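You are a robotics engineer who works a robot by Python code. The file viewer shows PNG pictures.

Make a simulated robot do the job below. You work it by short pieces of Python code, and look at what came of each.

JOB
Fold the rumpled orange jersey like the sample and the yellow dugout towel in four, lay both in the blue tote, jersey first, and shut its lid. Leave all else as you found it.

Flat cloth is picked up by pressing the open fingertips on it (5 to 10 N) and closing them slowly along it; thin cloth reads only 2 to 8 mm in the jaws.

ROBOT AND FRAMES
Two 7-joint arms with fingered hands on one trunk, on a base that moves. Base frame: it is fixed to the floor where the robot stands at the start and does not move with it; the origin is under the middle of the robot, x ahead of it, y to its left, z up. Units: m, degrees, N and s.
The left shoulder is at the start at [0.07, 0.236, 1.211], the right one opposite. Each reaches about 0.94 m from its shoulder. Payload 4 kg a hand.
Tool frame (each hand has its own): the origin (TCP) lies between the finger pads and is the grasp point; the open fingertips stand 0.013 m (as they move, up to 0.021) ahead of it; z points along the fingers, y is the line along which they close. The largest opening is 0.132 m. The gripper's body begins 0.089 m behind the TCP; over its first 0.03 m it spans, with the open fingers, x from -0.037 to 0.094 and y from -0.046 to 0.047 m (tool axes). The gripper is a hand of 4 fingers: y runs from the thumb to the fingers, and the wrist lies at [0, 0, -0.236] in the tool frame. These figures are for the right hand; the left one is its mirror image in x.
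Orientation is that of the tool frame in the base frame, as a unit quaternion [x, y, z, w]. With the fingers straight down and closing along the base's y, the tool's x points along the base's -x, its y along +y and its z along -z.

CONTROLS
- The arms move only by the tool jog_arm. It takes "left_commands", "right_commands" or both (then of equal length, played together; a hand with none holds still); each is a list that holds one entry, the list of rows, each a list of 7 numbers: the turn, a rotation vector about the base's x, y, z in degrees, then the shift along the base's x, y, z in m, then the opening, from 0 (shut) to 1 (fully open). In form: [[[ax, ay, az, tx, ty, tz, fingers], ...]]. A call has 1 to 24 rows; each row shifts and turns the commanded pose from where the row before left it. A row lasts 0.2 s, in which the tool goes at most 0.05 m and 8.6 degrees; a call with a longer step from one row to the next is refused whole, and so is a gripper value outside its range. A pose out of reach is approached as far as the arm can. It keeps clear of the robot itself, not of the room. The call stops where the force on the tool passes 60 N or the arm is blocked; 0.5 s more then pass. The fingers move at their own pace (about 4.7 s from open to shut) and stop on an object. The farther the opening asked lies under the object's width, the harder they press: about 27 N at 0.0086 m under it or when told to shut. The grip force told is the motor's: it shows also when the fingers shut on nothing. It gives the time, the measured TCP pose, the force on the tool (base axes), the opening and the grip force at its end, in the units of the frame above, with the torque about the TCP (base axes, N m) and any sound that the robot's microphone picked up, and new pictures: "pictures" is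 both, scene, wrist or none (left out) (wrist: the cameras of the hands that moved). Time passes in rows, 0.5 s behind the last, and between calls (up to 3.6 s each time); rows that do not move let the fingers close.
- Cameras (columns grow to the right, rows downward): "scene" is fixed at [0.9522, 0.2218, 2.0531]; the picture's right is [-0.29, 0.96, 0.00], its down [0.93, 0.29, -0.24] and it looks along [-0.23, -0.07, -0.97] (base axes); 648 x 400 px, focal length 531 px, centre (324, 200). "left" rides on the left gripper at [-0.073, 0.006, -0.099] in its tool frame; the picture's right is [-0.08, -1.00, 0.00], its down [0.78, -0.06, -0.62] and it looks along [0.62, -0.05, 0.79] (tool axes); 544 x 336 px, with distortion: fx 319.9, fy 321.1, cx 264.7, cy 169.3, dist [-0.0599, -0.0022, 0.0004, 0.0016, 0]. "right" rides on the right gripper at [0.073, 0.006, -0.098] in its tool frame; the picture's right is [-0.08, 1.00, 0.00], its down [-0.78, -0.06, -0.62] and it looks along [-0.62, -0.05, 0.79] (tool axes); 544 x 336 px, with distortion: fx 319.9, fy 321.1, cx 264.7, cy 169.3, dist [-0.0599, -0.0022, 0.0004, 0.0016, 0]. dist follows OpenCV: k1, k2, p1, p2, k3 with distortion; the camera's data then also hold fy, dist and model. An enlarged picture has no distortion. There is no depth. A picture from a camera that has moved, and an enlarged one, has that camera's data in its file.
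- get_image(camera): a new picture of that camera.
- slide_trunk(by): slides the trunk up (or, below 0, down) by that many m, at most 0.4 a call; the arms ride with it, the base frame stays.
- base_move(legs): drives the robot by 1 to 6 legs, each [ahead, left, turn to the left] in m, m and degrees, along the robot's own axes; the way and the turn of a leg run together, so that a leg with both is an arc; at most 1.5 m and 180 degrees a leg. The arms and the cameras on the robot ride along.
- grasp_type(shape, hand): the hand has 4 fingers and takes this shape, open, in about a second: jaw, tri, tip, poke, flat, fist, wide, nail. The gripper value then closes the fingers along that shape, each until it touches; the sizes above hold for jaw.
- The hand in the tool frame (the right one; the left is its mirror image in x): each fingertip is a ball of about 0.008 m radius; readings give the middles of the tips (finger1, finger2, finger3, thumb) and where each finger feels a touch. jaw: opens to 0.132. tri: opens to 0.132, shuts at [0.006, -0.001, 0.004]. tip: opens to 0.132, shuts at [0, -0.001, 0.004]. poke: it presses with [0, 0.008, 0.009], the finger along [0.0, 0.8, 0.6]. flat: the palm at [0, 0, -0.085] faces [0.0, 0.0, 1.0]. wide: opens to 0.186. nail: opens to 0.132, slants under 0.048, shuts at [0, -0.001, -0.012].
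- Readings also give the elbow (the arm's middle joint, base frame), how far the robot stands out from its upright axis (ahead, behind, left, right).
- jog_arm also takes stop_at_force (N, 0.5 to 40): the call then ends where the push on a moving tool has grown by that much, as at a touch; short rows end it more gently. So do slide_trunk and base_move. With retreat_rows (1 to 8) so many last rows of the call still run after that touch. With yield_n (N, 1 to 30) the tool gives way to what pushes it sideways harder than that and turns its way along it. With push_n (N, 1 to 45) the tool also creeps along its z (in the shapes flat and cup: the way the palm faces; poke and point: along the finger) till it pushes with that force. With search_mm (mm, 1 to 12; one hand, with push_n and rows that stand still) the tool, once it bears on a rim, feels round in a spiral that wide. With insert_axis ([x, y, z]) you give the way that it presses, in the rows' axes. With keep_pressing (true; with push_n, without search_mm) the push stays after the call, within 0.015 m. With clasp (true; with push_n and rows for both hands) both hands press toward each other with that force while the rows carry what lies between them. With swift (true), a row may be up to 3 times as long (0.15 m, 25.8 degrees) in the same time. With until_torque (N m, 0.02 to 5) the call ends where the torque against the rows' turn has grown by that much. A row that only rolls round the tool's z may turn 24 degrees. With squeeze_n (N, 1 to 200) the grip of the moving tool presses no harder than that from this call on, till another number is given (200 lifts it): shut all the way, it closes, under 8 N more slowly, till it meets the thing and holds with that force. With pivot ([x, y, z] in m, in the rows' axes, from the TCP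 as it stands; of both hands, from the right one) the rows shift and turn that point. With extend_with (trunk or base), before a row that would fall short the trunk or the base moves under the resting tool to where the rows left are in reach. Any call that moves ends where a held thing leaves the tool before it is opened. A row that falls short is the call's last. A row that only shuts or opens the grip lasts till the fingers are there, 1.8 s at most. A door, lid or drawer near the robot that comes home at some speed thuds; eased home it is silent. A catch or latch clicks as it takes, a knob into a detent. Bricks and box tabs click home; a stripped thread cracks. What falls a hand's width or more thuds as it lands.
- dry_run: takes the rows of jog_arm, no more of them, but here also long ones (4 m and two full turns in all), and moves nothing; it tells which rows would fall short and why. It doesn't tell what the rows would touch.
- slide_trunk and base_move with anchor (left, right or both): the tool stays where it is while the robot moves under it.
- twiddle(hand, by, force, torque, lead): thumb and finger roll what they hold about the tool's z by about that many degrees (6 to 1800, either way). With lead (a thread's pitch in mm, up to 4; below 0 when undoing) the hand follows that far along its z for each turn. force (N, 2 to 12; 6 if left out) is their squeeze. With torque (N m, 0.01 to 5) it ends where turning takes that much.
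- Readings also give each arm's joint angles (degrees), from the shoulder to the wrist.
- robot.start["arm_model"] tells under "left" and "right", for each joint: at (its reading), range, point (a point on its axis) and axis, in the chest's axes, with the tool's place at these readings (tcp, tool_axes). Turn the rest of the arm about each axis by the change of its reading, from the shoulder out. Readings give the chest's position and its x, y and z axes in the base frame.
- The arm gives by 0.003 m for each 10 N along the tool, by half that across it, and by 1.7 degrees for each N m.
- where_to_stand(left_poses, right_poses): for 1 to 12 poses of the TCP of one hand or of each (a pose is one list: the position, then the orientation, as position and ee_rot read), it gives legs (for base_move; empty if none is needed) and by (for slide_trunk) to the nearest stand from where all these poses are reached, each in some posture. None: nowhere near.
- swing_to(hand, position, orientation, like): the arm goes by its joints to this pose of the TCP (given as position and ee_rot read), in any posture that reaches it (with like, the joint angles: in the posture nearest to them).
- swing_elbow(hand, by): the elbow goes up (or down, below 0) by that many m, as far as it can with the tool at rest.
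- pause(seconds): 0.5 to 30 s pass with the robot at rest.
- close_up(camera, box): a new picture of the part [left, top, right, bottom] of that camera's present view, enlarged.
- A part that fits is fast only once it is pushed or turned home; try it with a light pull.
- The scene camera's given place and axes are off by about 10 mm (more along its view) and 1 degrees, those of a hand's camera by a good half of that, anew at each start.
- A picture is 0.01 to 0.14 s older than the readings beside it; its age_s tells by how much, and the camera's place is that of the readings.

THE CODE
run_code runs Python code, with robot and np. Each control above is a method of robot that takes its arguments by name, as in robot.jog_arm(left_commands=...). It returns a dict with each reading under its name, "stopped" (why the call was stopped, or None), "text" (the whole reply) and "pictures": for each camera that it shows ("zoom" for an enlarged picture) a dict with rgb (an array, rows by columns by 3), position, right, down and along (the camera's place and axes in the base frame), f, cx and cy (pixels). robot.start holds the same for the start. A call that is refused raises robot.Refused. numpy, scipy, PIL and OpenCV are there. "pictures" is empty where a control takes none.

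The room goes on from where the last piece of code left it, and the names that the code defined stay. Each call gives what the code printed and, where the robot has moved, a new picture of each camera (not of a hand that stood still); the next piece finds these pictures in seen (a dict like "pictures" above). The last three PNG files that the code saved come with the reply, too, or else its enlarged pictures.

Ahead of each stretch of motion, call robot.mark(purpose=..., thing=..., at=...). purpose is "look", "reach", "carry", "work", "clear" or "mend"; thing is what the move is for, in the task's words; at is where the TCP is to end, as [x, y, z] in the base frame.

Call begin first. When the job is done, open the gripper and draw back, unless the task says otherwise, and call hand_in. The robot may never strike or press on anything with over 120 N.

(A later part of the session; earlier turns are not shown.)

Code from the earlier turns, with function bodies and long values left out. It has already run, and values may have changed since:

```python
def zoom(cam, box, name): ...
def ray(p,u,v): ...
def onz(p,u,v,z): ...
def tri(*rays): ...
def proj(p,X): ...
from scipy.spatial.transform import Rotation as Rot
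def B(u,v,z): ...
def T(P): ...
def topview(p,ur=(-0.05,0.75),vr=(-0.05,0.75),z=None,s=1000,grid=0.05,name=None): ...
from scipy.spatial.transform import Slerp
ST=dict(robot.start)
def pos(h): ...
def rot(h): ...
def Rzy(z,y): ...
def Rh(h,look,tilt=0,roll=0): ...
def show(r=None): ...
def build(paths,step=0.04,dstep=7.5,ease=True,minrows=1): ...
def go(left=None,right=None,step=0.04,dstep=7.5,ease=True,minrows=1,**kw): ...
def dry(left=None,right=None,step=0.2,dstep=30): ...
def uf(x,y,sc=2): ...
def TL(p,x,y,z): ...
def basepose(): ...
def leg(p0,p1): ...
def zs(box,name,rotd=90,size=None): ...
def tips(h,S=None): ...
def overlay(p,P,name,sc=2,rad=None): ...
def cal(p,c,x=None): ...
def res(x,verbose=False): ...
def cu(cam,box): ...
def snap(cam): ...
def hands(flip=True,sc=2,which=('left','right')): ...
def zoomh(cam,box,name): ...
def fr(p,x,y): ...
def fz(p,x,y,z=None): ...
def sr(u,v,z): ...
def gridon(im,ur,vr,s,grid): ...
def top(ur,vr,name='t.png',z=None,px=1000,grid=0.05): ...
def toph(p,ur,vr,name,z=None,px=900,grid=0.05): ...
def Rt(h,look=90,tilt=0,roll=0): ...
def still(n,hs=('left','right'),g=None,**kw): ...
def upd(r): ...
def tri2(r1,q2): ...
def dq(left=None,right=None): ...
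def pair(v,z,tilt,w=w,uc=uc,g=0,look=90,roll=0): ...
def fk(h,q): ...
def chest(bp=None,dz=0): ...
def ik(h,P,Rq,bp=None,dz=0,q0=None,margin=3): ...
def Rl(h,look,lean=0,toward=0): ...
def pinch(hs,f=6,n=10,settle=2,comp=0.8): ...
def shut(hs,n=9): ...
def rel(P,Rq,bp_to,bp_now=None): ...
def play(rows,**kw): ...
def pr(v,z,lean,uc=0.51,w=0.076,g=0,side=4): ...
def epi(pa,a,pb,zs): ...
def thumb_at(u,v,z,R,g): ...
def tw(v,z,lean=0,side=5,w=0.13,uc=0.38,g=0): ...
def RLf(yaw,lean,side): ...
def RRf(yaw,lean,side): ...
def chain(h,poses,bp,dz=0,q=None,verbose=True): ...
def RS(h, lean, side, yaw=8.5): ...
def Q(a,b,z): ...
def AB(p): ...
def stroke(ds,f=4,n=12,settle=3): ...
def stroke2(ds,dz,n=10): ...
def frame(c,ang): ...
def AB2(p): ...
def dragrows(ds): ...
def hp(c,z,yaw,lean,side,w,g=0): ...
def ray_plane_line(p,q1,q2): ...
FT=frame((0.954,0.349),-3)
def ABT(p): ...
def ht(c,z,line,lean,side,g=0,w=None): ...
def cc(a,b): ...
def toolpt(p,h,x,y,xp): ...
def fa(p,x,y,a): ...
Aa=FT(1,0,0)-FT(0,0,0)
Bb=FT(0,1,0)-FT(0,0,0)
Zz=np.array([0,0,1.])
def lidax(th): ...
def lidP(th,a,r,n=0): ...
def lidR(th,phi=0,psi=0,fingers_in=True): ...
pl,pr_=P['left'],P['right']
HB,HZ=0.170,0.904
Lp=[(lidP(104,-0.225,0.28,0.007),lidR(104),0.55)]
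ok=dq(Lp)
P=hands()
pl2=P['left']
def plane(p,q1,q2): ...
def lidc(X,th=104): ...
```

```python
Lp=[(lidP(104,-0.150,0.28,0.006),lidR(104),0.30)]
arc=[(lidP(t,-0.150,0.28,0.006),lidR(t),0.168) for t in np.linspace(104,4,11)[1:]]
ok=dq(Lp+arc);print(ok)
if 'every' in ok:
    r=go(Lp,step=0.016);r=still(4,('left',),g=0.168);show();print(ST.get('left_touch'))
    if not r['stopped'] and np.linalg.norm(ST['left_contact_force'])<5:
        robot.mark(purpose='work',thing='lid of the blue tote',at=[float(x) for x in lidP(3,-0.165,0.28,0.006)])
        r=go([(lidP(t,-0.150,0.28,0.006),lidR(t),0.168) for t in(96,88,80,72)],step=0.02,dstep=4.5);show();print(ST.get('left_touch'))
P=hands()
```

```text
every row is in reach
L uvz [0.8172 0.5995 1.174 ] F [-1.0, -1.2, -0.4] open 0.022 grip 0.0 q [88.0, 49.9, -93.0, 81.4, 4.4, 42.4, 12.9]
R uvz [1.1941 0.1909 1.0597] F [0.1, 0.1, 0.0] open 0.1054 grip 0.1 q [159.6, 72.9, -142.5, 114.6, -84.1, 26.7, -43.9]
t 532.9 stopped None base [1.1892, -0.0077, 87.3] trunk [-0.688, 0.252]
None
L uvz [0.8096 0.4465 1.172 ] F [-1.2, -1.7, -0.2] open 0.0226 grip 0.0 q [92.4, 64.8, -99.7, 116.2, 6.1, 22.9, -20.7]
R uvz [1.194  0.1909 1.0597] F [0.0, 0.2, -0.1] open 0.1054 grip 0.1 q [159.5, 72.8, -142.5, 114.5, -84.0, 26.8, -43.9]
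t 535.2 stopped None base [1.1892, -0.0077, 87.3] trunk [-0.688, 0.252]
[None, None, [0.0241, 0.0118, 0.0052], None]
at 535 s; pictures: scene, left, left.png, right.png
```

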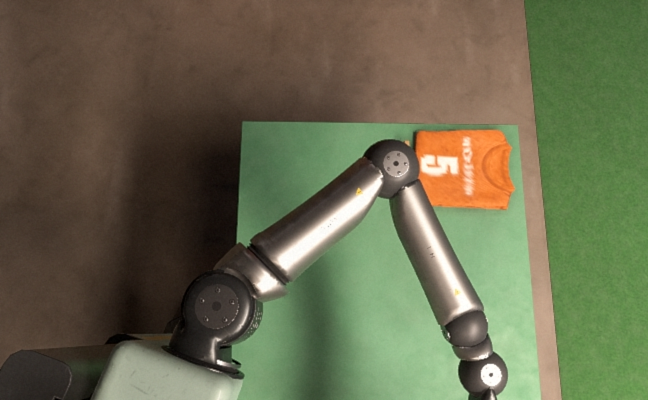

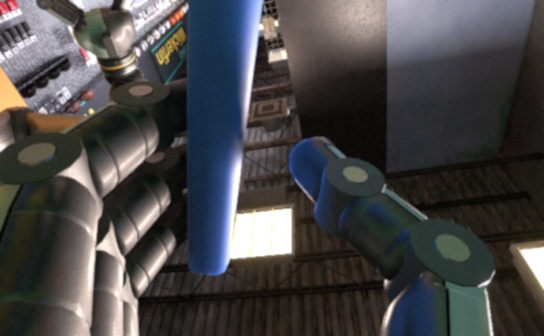

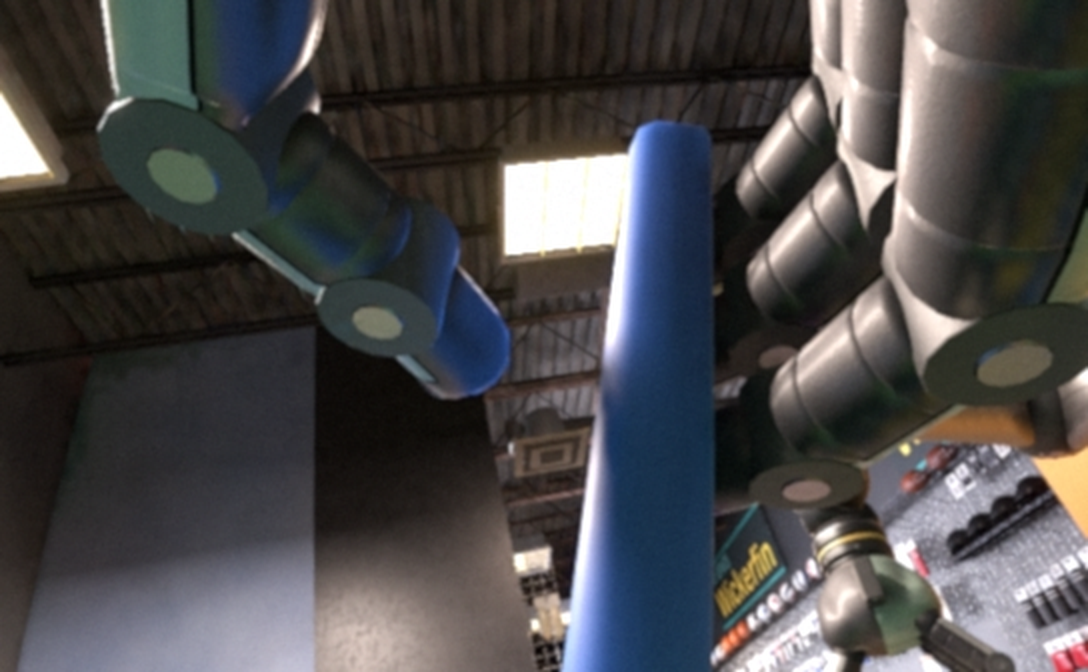

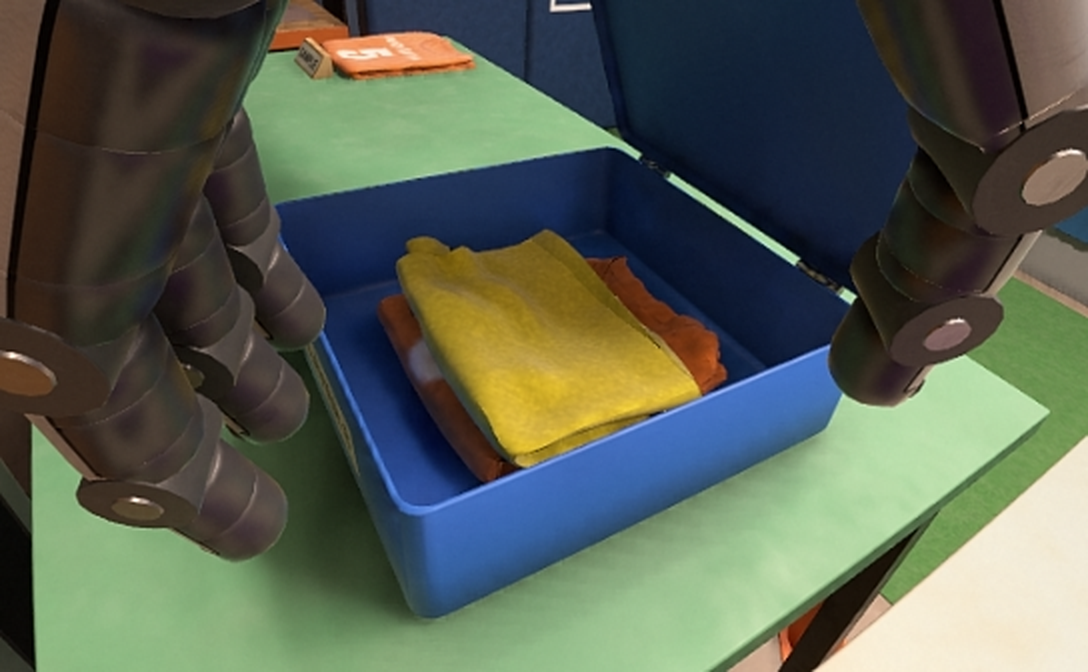

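```python
pl3=P['left']
def tp(p,x,y,axis,val,h='left'):
    # pixel -> tool frame point on plane axis=val (camera fixed in tool frame; use present picture geometry)
    o,d=fr(p,x,y);R_=rot(h);o=R_.inv().apply(o-pos(h));d=R_.inv().apply(d)
    return (o+d*(val-o[axis])/d[axis]).round(4)
print('tips',ST['left_fingertips'])
for q in[(712,150),(714,400),(712,660),(632,150),(603,400),(565,660),(670,122)]: print(q,tp(pl3,*q,2,-0.017))
for nm,q in[('dj 0.022',(808,490)),('mj 0.022',(1015,365)),('dj 0.072',(963,487)),('dj 0.085',(1005,483)),('dj 0.080',(980,485)),('dj 0.042',(875,488))]: print(nm,tp(pl3,*q,0,-0.033))
z=zoomh('left',[600,300,1000,600],'zl.png')
bp=basepose()
for phi1,psi1,r1 in[(0,-25,0.28),(-15,-25,0.28),(-15,-35,0.28),(0,-35,0.28)]:
    ths=[72,50,30,15,3];ps=[]
    for th in ths:
        s=(72-th)/69
        ps.append((lidP(th,-0.155,r1,0.02*s),lidR(th,phi1*s,psi1*s)))
    print(phi1,psi1)
    for th,o in zip(ths,chain('left',ps,bp)): print('  ',th,float(o[0]),float(o[1]),o[2],o[3])
```

```text
tips [[-0.0228, 0.0193, 0.0051], [0.0003, 0.0188, 0.0049], [0.0232, 0.0201, 0.0047], [-0.0002, -0.0211, 0.0032]]
(712, 150) [ 0.0376  0.0253 -0.017 ]
(714, 400) [-0.0212  0.0212 -0.017 ]
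(712, 660) [-0.0552  0.0188 -0.017 ]
(632, 150) [ 0.0361  0.0094 -0.017 ]
(603, 400) [-0.0223  0.0055 -0.017 ]
(565, 660) [-0.0563  0.0026 -0.017 ]
(670, 122) [ 0.0465  0.0173 -0.017 ]
dj 0.022 [-0.033   0.0334 -0.0148]
mj 0.022 [-0.033   0.0446 -0.0445]
dj 0.072 [-0.033   0.0527 -0.0182]
dj 0.085 [-0.033   0.0575 -0.0199]
dj 0.080 [-0.033   0.0546 -0.019 ]
dj 0.042 [-0.033   0.0417 -0.0166]
0 -25
   72 0.0 0.0 [92.0, 66.0, -100.0, 116.0, 7.0, 24.0, -21.0] [0.25, 0.3, 1.21]
   50 0.0 0.0 [92.0, 69.0, -105.0, 127.0, 2.0, 22.0, -49.0] [0.23, 0.28, 1.21]
   30 0.0 0.0 [91.0, 70.0, -110.0, 135.0, -3.0, 14.0, -76.0] [0.23, 0.28, 1.2]
   15 0.0 0.0 [87.0, 68.0, -114.0, 139.0, -5.0, 3.0, -97.0] [0.23, 0.29, 1.19]
   3 0.0 0.0 [82.0, 64.0, -118.0, 139.0, -3.0, -7.0, -114.0] [0.25, 0.3, 1.17]
-15 -25
   72 0.0 0.0 [92.0, 66.0, -100.0, 116.0, 7.0, 24.0, -21.0] [0.25, 0.3, 1.21]
   50 0.0 0.0 [90.0, 68.0, -105.0, 124.0, 7.0, 27.0, -51.0] [0.23, 0.29, 1.2]
   30 0.0 0.0 [90.0, 67.0, -112.0, 129.0, 0.0, 26.0, -79.0] [0.24, 0.29, 1.2]
   15 0.0 0.0 [90.0, 64.0, -116.0, 130.0, -5.0, 20.0, -100.0] [0.25, 0.3, 1.2]
   3 0.0 0.0 [89.0, 60.0, -120.0, 131.0, -8.0, 12.0, -115.0] [0.27, 0.32, 1.19]
-15 -35
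   72 0.0 0.0 [92.0, 66.0, -100.0, 116.0, 7.0, 24.0, -21.0] [0.25, 0.3, 1.21]
   50 0.0 0.0 [92.0, 67.0, -105.0, 123.0, 4.0, 30.0, -50.0] [0.24, 0.29, 1.21]
   30 0.0 0.0 [95.0, 65.0, -111.0, 128.0, -6.0, 28.0, -77.0] [0.25, 0.3, 1.21]
   15 0.0 0.0 [96.0, 61.0, -116.0, 131.0, -13.0, 19.0, -96.0] [0.26, 0.31, 1.22]
   3 0.0 0.0 [96.0, 57.0, -119.0, 133.0, -17.0, 7.0, -108.0] [0.28, 0.33, 1.22]
0 -35
   72 0.0 0.0 [92.0, 66.0, -100.0, 116.0, 7.0, 24.0, -21.0] [0.25, 0.3, 1.21]
   50 0.0 0.0 [94.0, 68.0, -105.0, 126.0, -1.0, 25.0, -48.0] [0.23, 0.29, 1.21]
   30 0.0 0.0 [96.0, 68.0, -109.0, 134.0, -10.0, 16.0, -72.0] [0.23, 0.29, 1.22]
   15 0.0 0.0 [95.0, 65.0, -113.0, 139.0, -15.0, 3.0, -89.0] [0.25, 0.3, 1.21]
   3 0.0 0.0 [57.0, 62.0, -75.0, 141.0, -35.0, -13.0, -103.0] [0.25, 0.29, 1.11]
at 535 s; pictures: zl.png
```

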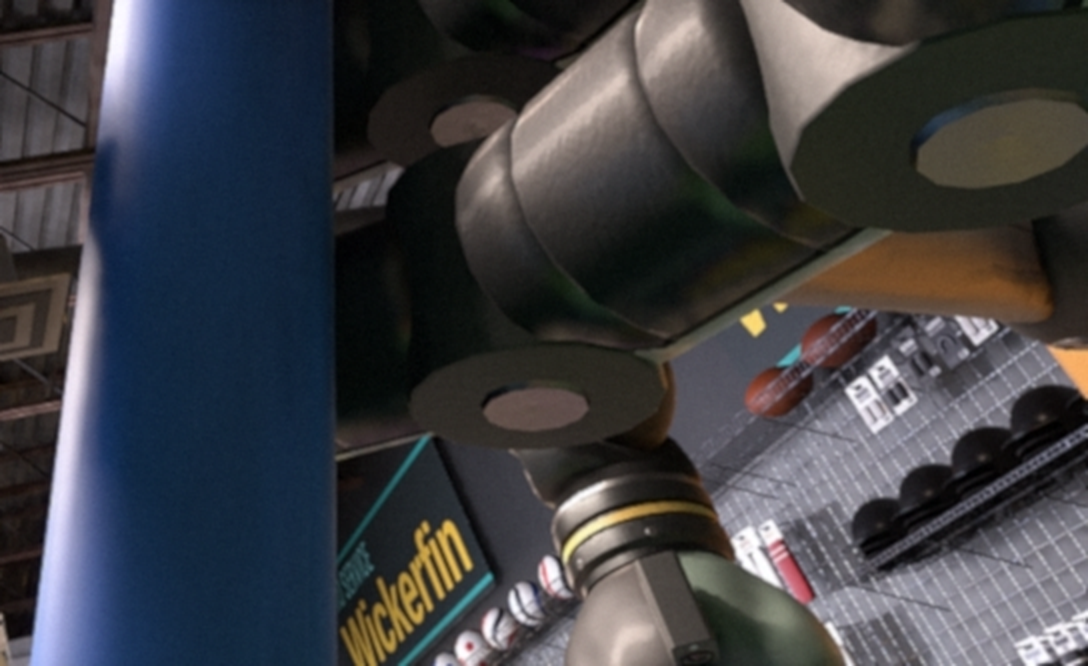

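```python
o1,n1=plane(pl,(310,634),(470,663));
for q in[(300,203),(450,177),(580,153)]:
    o,d=fr(pr_,*q);X=o+d*((o1-o)@n1)/(d@n1);print('left rim',ABT(T(X)))
def Cpose(C,R_,g):
    return (C-R_.apply([0,0.008+g*0.066,0.005]),R_,g)
def stage(th):
    s=np.clip((72-th)/(72-15),0,1);s=s*s*(3-2*s)
    g=0.168+(0.66-0.168)*s
    return Cpose(lidP(th,-0.145-0.008*s,0.28-0.005*s,-0.013+0.003*s),lidR(th,-12*s,-22*s),g)
S2=[stage(t) for t in(64,56,48,40,32,24,16,9)]
Rend=lidR(2,-12,-22)
bC=HB-0.275
S3=[Cpose(FT(-0.162,bC,0.917),lidR(4,-12,-22),0.66),Cpose(FT(-0.170,bC,0.910),Rend,0.66),Cpose(FT(-0.180,bC,0.903),Rend,0.66),Cpose(FT(-0.23,bC+0.02,0.905),Rend,0.66)]
for o in chain('left',[w[:2] for w in S2+S3],basepose()): print(float(o[0]),float(o[1]),o[2],o[3])
print(dq(S2+S3))
print(ABT(T(lidP(9,-0.153,0.275,-0.010))))
```

```text
left rim (-0.158, -0.137, 0.9)
left rim (-0.159, -0.011, 0.9)
left rim (-0.162, 0.121, 0.902)
0.0 0.0 [91.0, 66.0, -102.0, 120.0, 7.0, 22.0, -31.0] [0.24, 0.3, 1.21]
0.0 0.0 [91.0, 67.0, -104.0, 123.0, 8.0, 24.0, -41.0] [0.24, 0.29, 1.21]
0.0 0.0 [91.0, 66.0, -105.0, 124.0, 6.0, 27.0, -52.0] [0.24, 0.29, 1.21]
0.0 0.0 [92.0, 65.0, -107.0, 124.0, 3.0, 29.0, -62.0] [0.25, 0.3, 1.21]
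0.0 0.0 [94.0, 64.0, -110.0, 125.0, -1.0, 29.0, -72.0] [0.25, 0.31, 1.21]
0.0 0.0 [95.0, 62.0, -112.0, 127.0, -5.0, 26.0, -83.0] [0.26, 0.31, 1.22]
0.0 0.0 [94.0, 61.0, -115.0, 130.0, -6.0, 20.0, -93.0] [0.26, 0.31, 1.21]
0.0 0.0 [92.0, 61.0, -117.0, 132.0, -5.0, 14.0, -104.0] [0.27, 0.32, 1.2]
0.0 0.0 [90.0, 62.0, -119.0, 133.0, -5.0, 11.0, -112.0] [0.26, 0.31, 1.2]
0.0 0.0 [90.0, 63.0, -120.0, 134.0, -5.0, 10.0, -115.0] [0.25, 0.31, 1.19]
0.0 0.0 [89.0, 65.0, -121.0, 134.0, -5.0, 11.0, -117.0] [0.25, 0.3, 1.19]
0.0 0.0 [92.0, 74.0, -122.0, 132.0, -10.0, 21.0, -120.0] [0.21, 0.26, 1.2]
every row is in reach
(-0.153, -0.103, 0.937)
at 535 s; pictures: scene
```

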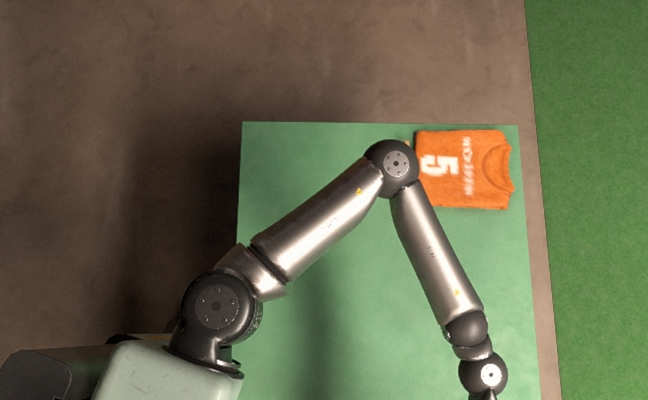

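```python
r=go(S2,step=0.018,dstep=4.0);show();print(ST.get('left_touch'),[ABT(T(t)) for t in tips('left')])
P=hands()
```

```text
L uvz [0.8109 0.2576 0.9869] F [-1.1, -1.1, -1.5] open 0.089 grip 0.1 q [93.7, 60.5, -119.0, 133.0, -4.6, 13.0, -103.0]
R uvz [1.1943 0.1907 1.0597] F [-0.1, 0.2, 0.1] open 0.1054 grip 0.1 q [159.8, 72.6, -142.4, 114.3, -84.3, 27.2, -44.0]
t 539.5 stopped None base [1.1892, -0.0077, 87.3] trunk [-0.688, 0.252]
[None, [0.0, 0.0497, -0.0074], [0.0227, 0.049, -0.0021], None] [(-0.149, -0.082, 0.932), (-0.152, -0.104, 0.937), (-0.157, -0.125, 0.939), (-0.115, -0.096, 1.034)]
at 539 s; pictures: scene, left, left.png, right.png
```

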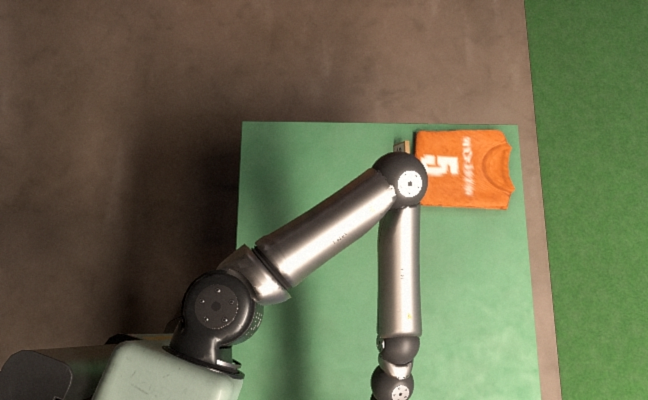

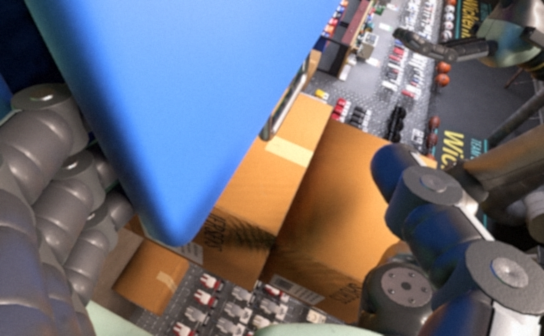

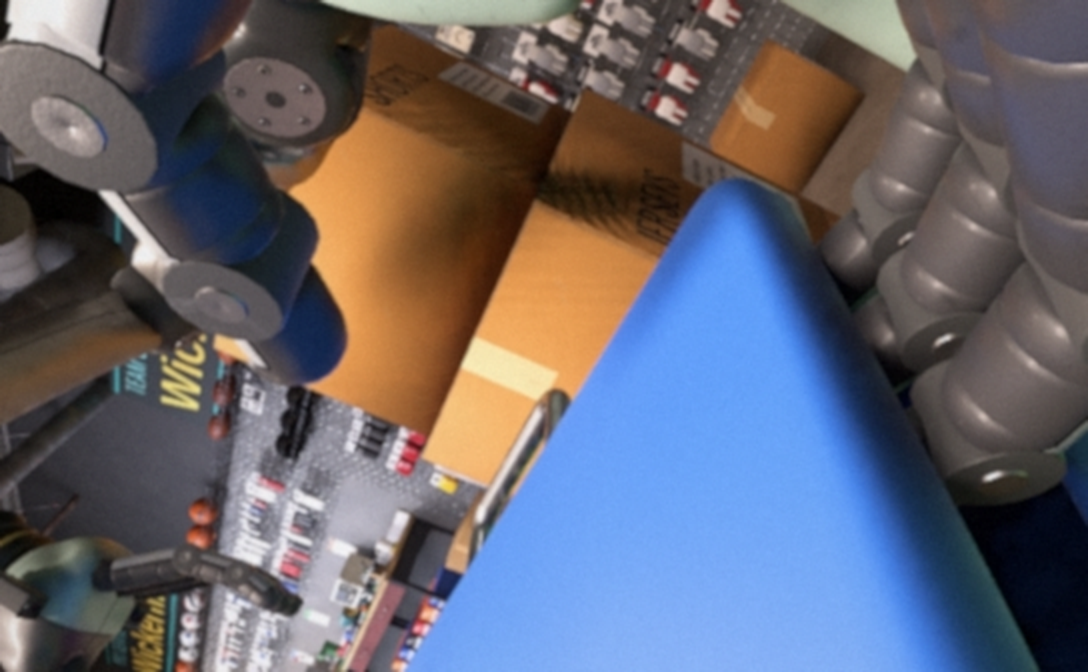

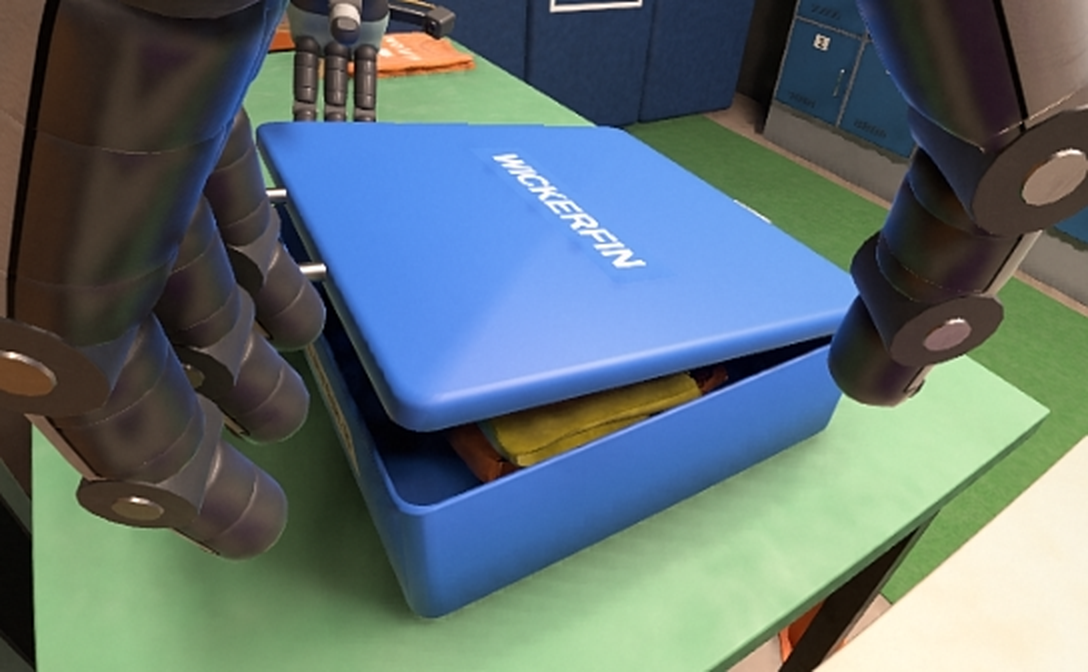

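```python
bC=HB-0.275
S3=[Cpose(FT(-0.160,bC,0.921),lidR(5,-12,-22),0.66),Cpose(FT(-0.166,bC,0.914),lidR(3,-12,-22),0.66)]
r=go(S3,step=0.005,dstep=2);show();print(ST.get('left_touch'),[ABT(T(t)) for t in tips('left')])
if not r['stopped'] and np.linalg.norm(ST['left_contact_force'])<5:
    S4=[Cpose(FT(-0.172,bC,0.909),lidR(2,-12,-22),0.66),Cpose(FT(-0.177,bC,0.903),lidR(1,-12,-22),0.66),Cpose(FT(-0.183,bC,0.898),lidR(1,-12,-22),0.66)]
    r=go(S4,step=0.0022,dstep=2);show();print(ST.get('left_touch'),[ABT(T(t)) for t in tips('left')])
print([l for l in r['text'].split('\n') if 'sound' in l or 'hear' in l or 'micro' in l])
P=hands()
```

```text
L uvz [0.7962 0.2514 0.9634] F [-0.7, -0.7, -1.2] open 0.0876 grip 0.1 q [91.5, 62.8, -121.0, 135.1, -4.5, 9.0, -112.6]
R uvz [1.1942 0.1908 1.0596] F [-0.1, -0.2, 0.0] open 0.1054 grip 0.1 q [159.7, 72.6, -142.4, 114.3, -84.2, 27.1, -44.0]
t 541.3 stopped None base [1.1892, -0.0077, 87.3] trunk [-0.688, 0.252]
[[-0.024, 0.0459, 0.001], [-0.0004, 0.0447, 0.0052], None, None] [(-0.163, -0.083, 0.912), (-0.167, -0.106, 0.913), (-0.172, -0.129, 0.915), (-0.129, -0.108, 1.011)]
L uvz [0.7797 0.2511 0.9486] F [-0.8, -0.8, -0.1] open 0.0882 grip 0.0 q [89.9, 65.5, -122.4, 135.1, -4.6, 10.2, -118.4]
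R uvz [1.194  0.1907 1.0598] F [-0.1, -0.1, 0.0] open 0.1054 grip 0.0 q [159.7, 72.5, -142.4, 114.3, -84.2, 27.1, -44.0]
t 544.1 stopped None base [1.1892, -0.0077, 87.3] trunk [-0.688, 0.252]
None [(-0.179, -0.082, 0.897), (-0.183, -0.105, 0.898), (-0.188, -0.128, 0.899), (-0.145, -0.111, 0.996)]
[]
at 544 s; pictures: scene, left, left.png, right.png
```

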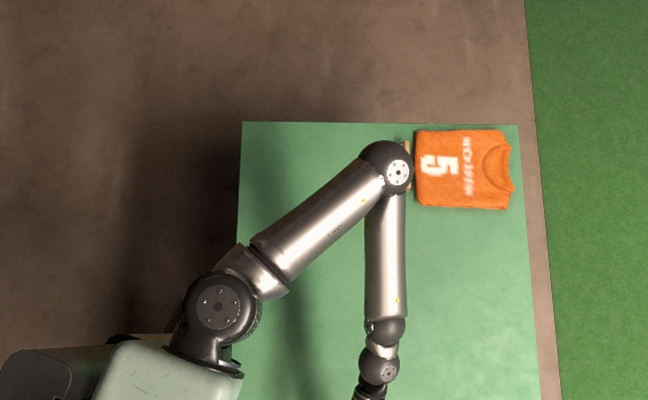

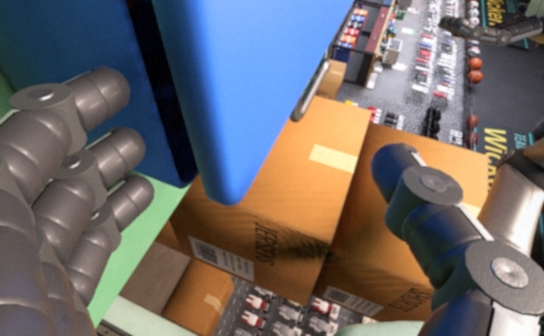

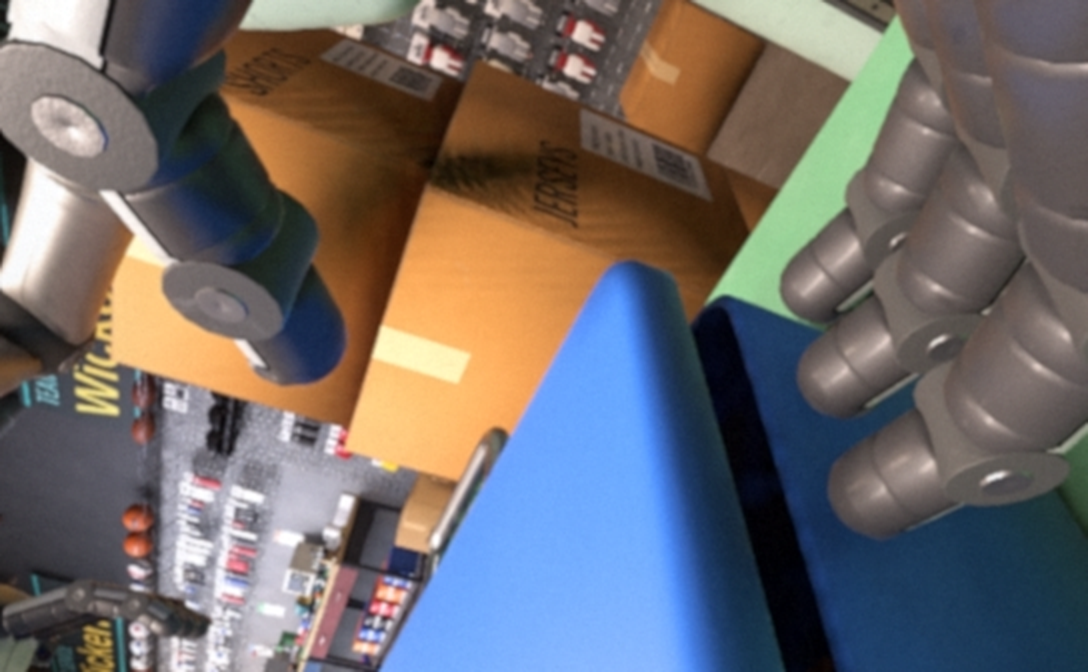

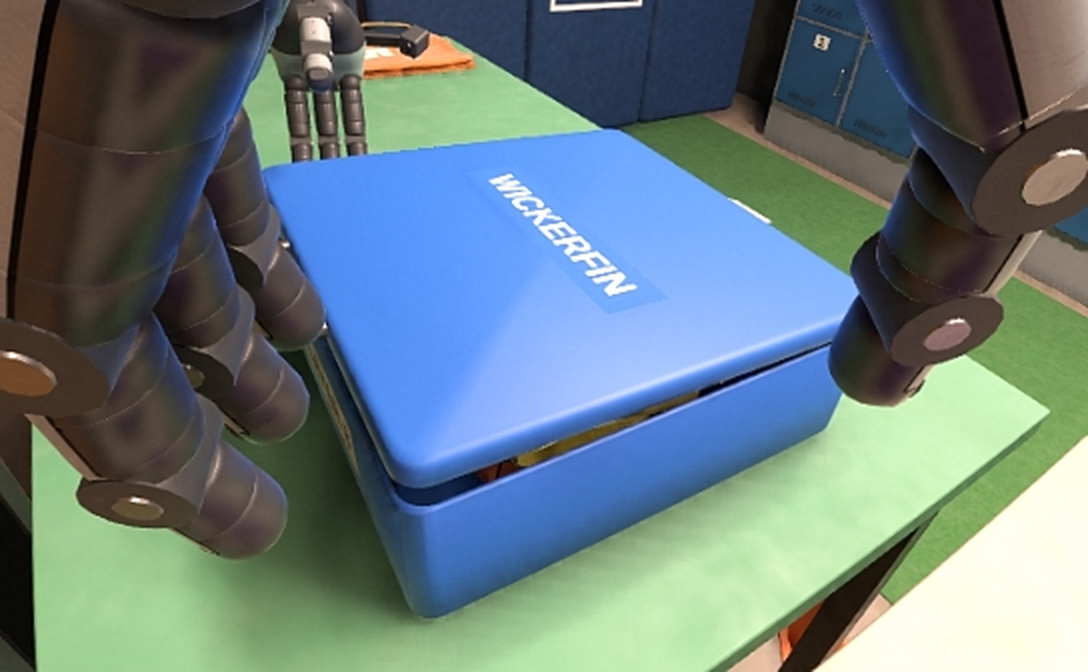

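```python
print(r['text'][-600:])
pl4,pr4=P['left'],P['right']
zr=zoomh('right',[360,320,860,560],'zr.png');zl=zoomh('left',[560,240,960,672],'zl.png')
for q in[(690,330),(735,500),(785,665),(730,330),(780,500),(830,665),(615,268)]: print(q,fa(pl4,*q,-0.165))
for q in[(420,487),(420,512),(420,465)]: print(q,fa(pr4,*q,0.148))
```

```text
ening: 0.1054
right_finger_force: 0.0
right_shape: jaw
right_fingertips: [[0.023, 0.0611, 0.006], [0.0003, 0.0615, 0.0062], [-0.0228, 0.0601, 0.006], [0.0, -0.0619, 0.004]]
right_joint angles: [159.7, 72.5, -142.4, 114.3, -84.2, 27.1, -44.0]
right_elbow: [1.7539, 0.102, 1.3128]
left joints allow a turn about the tool's z of: [50.0, -290.0]
trunk travel left (down, up): [-0.688, 0.252]
robot x, y, heading: [1.1892, -0.0077, 87.3]
stands out: [0.52, 0.29, 0.62, 0.64]
chest position: [1.1885, -0.0044, 1.207]
chest axes: [[0.0469, 0.9989, -0.0024], [-0.9989, 0.0469, 0.0005], [0.0006, 0.0024, 1.0]]
(690, 330) [-0.165 -0.129  0.919]
(735, 500) [-0.165 -0.084  0.918]
(785, 665) [-0.165 -0.056  0.915]
(730, 330) [-0.165 -0.134  0.907]
(780, 500) [-0.165 -0.086  0.907]
(830, 665) [-0.165 -0.057  0.907]
(615, 268) [-0.165 -0.143  0.937]
(420, 487) [ 0.148 -0.149  0.911]
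(420, 512) [ 0.148 -0.151  0.894]
(420, 465) [ 0.148 -0.148  0.925]
at 544 s; pictures: zr.png, zl.png
```

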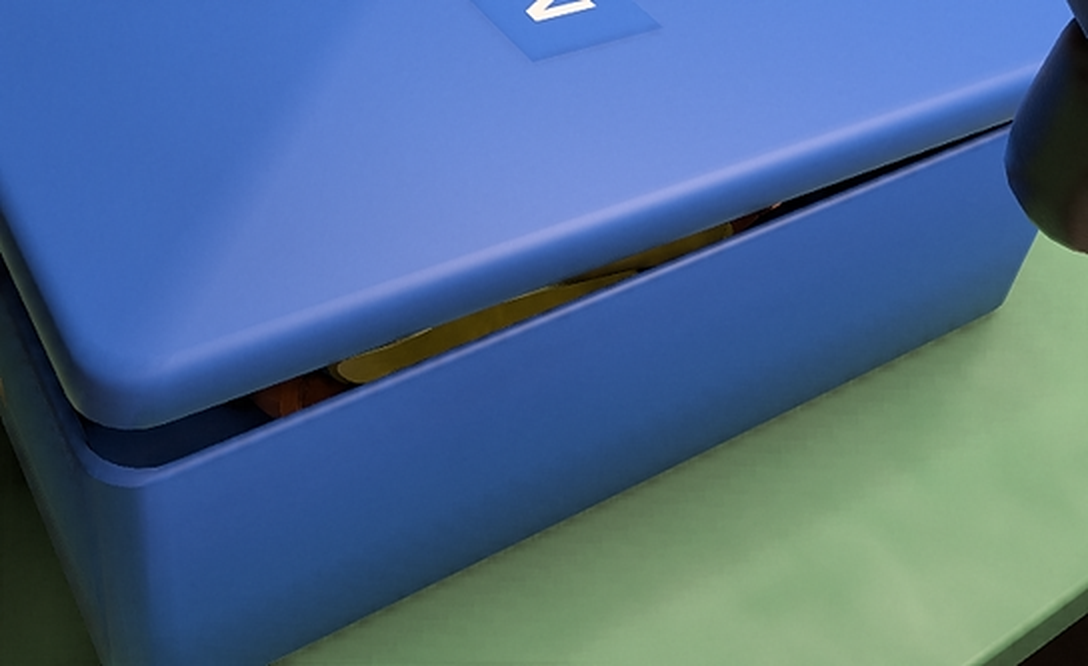

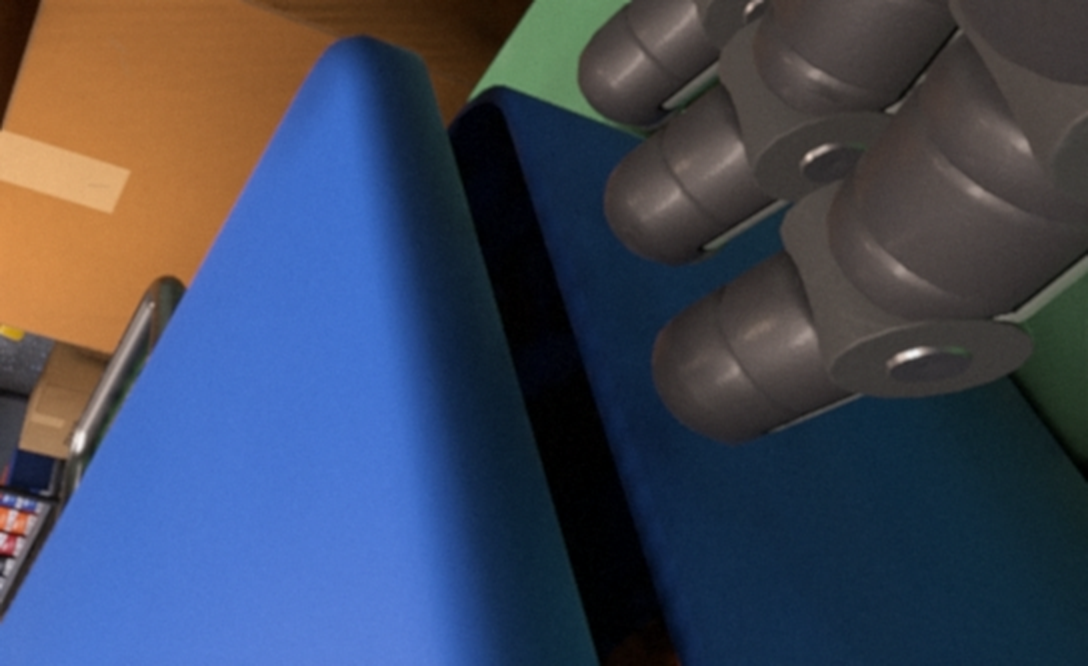

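```python
Rp=Rl('right',165,6,120)
Rw=[(FT(0.12,-0.135,1.03),Slerp([0,1],Rot.concatenate([rot('right'),Rp]))(0.6),0.35),(FT(0.02,-0.125,0.965),Rp,0.0)]
Lw=[(pos('left')-0.05*Aa+0.015*Bb+0.01*Zz,rot('left'),0.66),(pos('left')-0.10*Aa+0.05*Bb+0.04*Zz,Rot.from_rotvec(Zz*np.radians(0))*rot('left'),0.8)]
print(chain('right',[w[:2] for w in Rw]+[(FT(0.02,-0.125,0.92),Rp)],basepose()))
ok=dq(Lw+[Lw[-1]],Rw+[(FT(0.02,-0.125,0.92),Rp,0)]);print(ok)
if 'every' in ok:
    robot.mark(purpose='reach',thing='lid of the blue tote',at=[float(x) for x in FT(0.02,-0.125,0.945)])
    r=go(Lw,Rw,step=0.016,minrows=18);show()
P=hands()
```

```text
[(np.float64(0.0), np.float64(0.0), [148.0, 58.0, -134.0, 130.0, -69.0, 25.0, -21.0], [1.23, -0.09, 1.37]), (np.float64(0.0), np.float64(0.0), [133.0, 40.0, -127.0, 135.0, -58.0, 14.0, -4.0], [1.19, 0.02, 1.39]), (np.float64(0.0), np.float64(0.0), [127.0, 39.0, -130.0, 134.0, -56.0, 6.0, -5.0], [1.19, 0.05, 1.36])]
every row is in reach
L uvz [0.6832 0.3061 0.9883] F [-1.1, -0.7, -0.1] open 0.1062 grip 0.2 q [98.0, 84.2, -118.1, 131.7, -19.4, 30.9, -119.9]
R uvz [0.9684 0.2236 0.9647] F [0.1, 0.3, -0.1] open 0.0 grip 2.8 q [129.8, 43.3, -122.5, 136.3, -62.6, 12.7, -4.3]
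t 548.9 stopped None base [1.1892, -0.0077, 87.3] trunk [-0.688, 0.252]
at 549 s; pictures: scene, right, left, left.png, right.png
```

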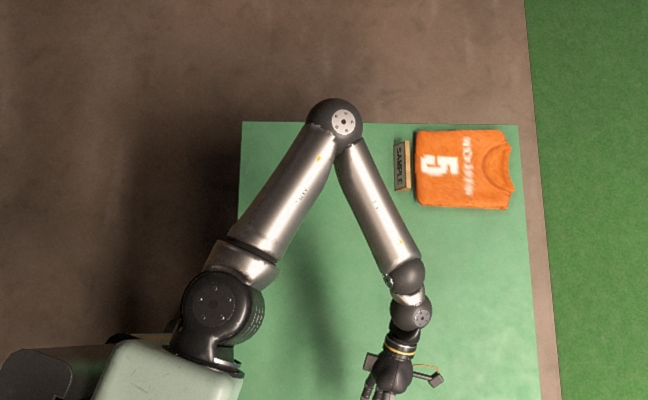

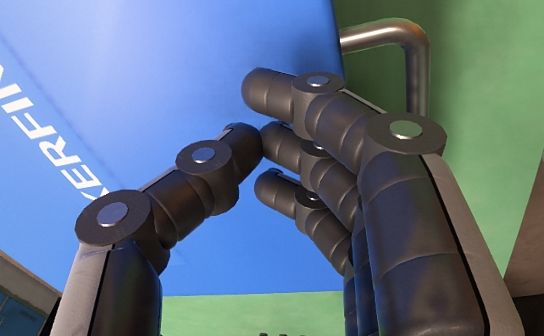

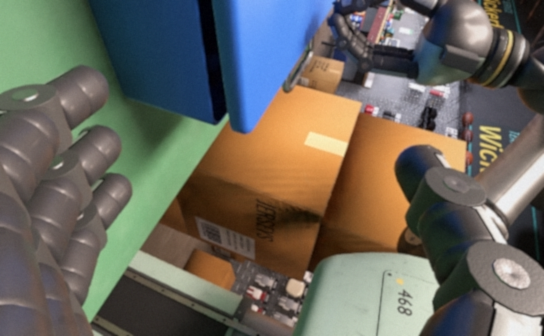

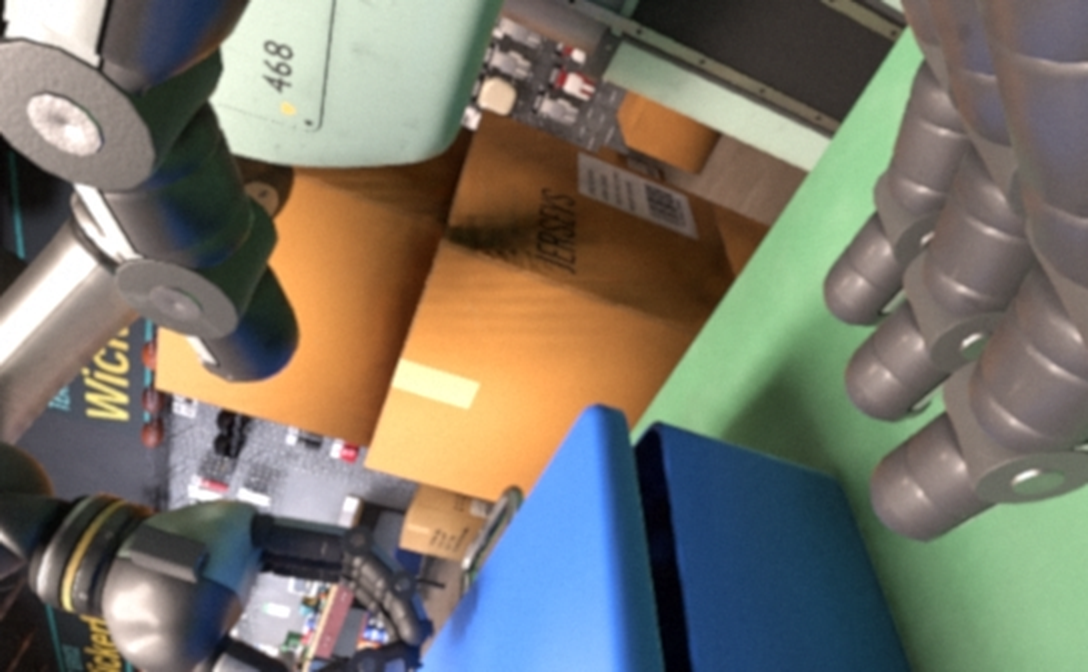

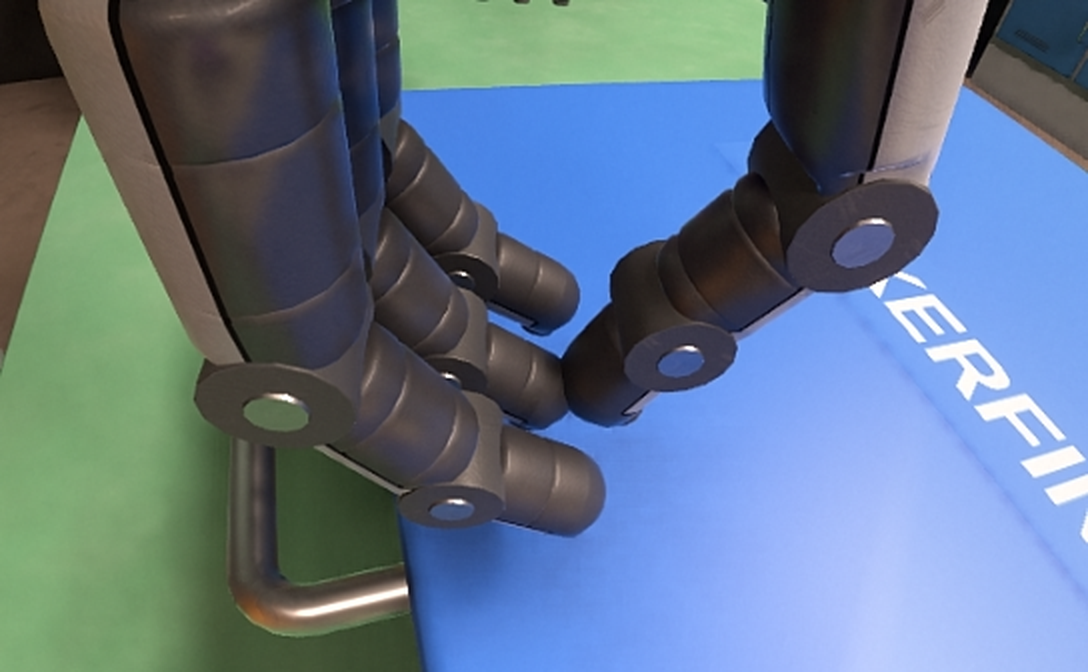

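```python
robot.mark(purpose='work',thing='lid of the blue tote',at=[float(x) for x in FT(0.02,-0.125,0.927)])
rows=[[0,0,0,0,0,-0.005,0]]*3+[[0,0,0,0,0,-0.003,0]]*9
r=upd(robot.jog_arm(right_commands=[rows],stop_at_force=25));show()
print([l for l in r['text'].split('\n') if not l.startswith(('left','chest','right_j','right_el','trunk','robot x','stands'))])
P=hands()
```

```text
L uvz [0.6829 0.3063 0.9884] F [-1.0, -0.6, -0.2] open 0.1062 grip 0.0 q [98.1, 84.3, -118.0, 131.8, -19.5, 30.9, -119.8]
R uvz [0.9686 0.2252 0.9345] F [0.7, 2.3, 6.5] open 0.0 grip 26.6 q [126.0, 41.9, -124.7, 135.7, -60.9, 7.6, -4.5]
t 552.1 stopped stopped in row 12 (right hand): the force on the tool changed by as much as was asked; the commanded pose now lies on the row's line, as far along as the tool got base [1.1892, -0.0075, 87.3] trunk [-0.687, 0.253]
['clock: 552.1', 'right_position: [1.3782, 0.3873, 0.9345]', 'right_ee_rot: [0.999, 0.007, -0.034, -0.039]', 'right_contact_force: [0.7, 2.3, 6.5]', 'right_torque: [-0.02, -0.02, 0.0]', 'right_opening: 0.0', 'right_finger_force: 26.6', 'right_shape: jaw', 'right_fingertips: [[0.0226, -0.0082, -0.0016], [0.0006, 0.01, 0.0062], [-0.0225, -0.0077, -0.001], [0.0007, -0.0014, 0.0004]]', "right joints allow a turn about the tool's z of: [180.0, -170.0]", 'heard: click', "stopped in row 12 (right hand): the force on the tool changed by as much as was asked; the commanded pose now lies on the row's line, as far along as the tool got"]
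at 552 s; pictures: scene, right, left.png, right.png
```

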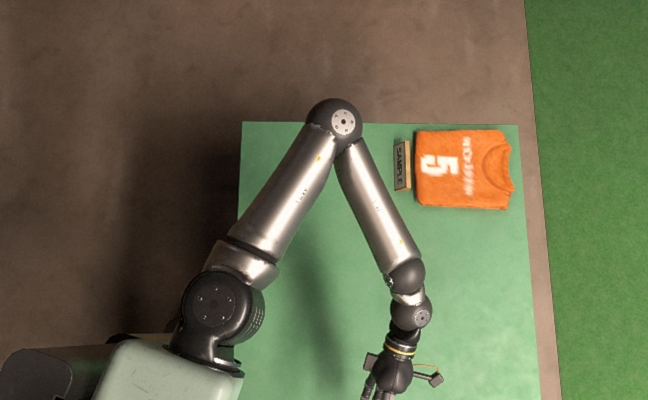

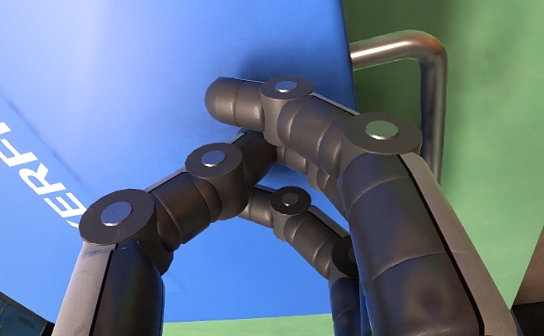

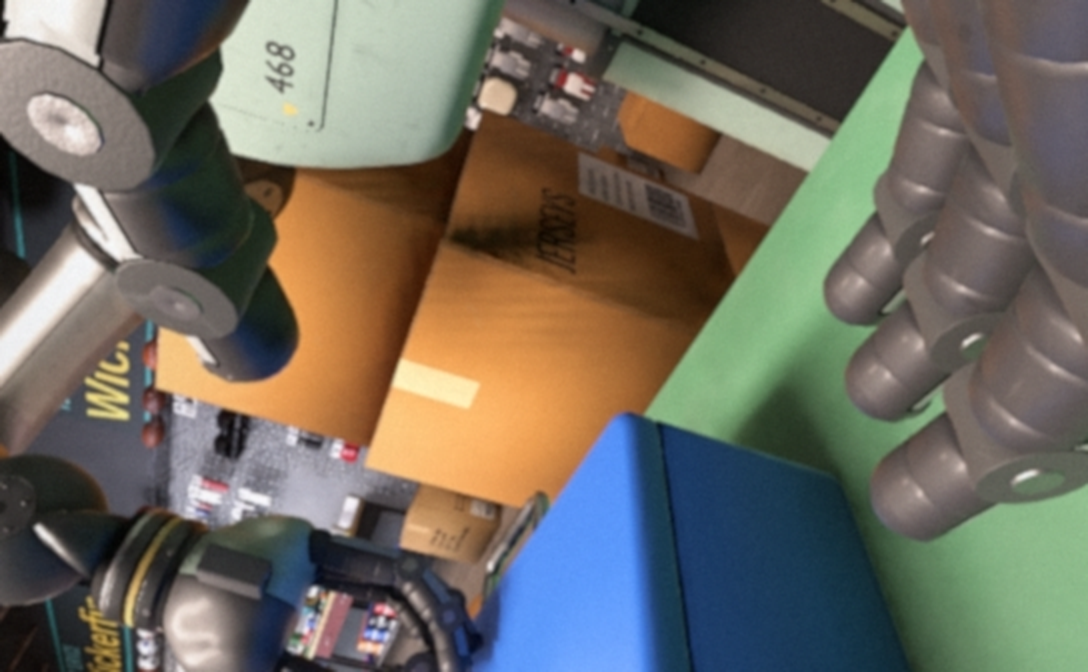

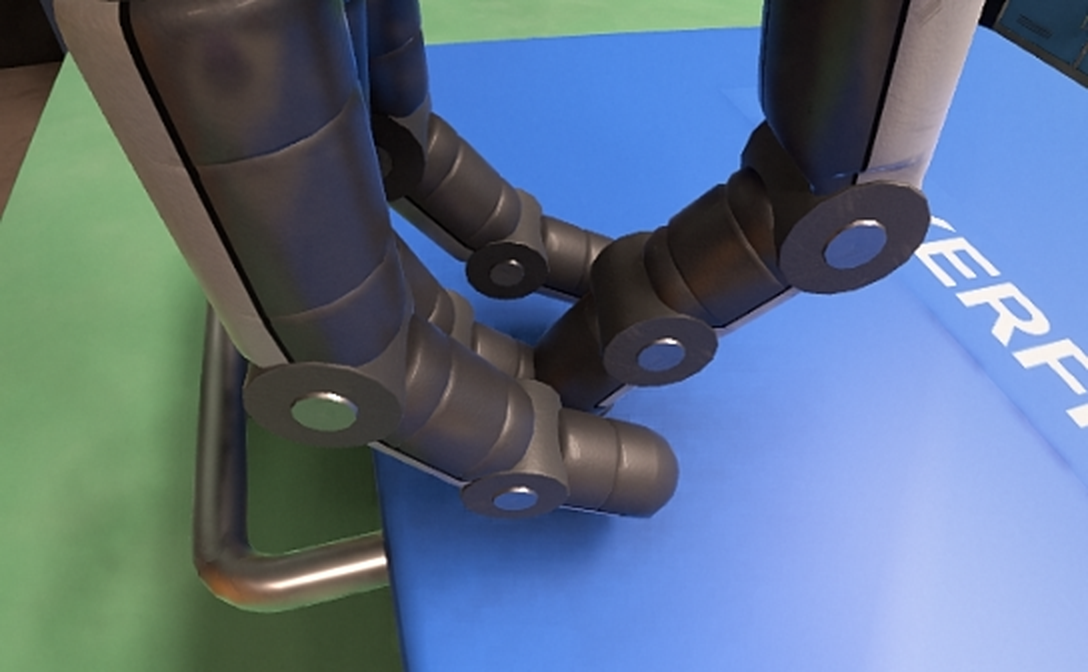

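```python
Rw=[(pos('right')+0.04*Zz,rot('right'),0.05),(FT(0.12,-0.15,1.04),Slerp([0,1],Rot.concatenate([rot('right'),Rl('right',152,12,130)]))(0.5),0.5),(B(1.185,0.175,1.07),Rl('right',152,12,130),1.0)]
Lw=[(pos('left')-0.01*Aa+0.005*Zz,rot('left'),0.82),(pos('left')-0.035*Aa+0.015*Bb+0.025*Zz,rot('left'),0.9),(pos('left')-0.05*Aa+0.03*Bb+0.045*Zz,rot('left'),1.0)]
ok=dq(Lw,Rw);print(ok)
if 'every' in ok:
    robot.mark(purpose='clear',thing='lid of the blue tote',at=[float(x) for x in B(1.185,0.175,1.07)])
    r=go(Lw,Rw,step=0.016,minrows=20);show()
    print([l for l in r['text'].split('\n') if 'heard' in l])
P=hands()
```

```text
right hand would fall short: row 9 (row 9: joint 3, 5 at its end (1 is at the shoulder); short by 0.01 m and 0.0 degrees; another posture of the arm r
at 552 s; pictures: scene, left.png, right.png
```

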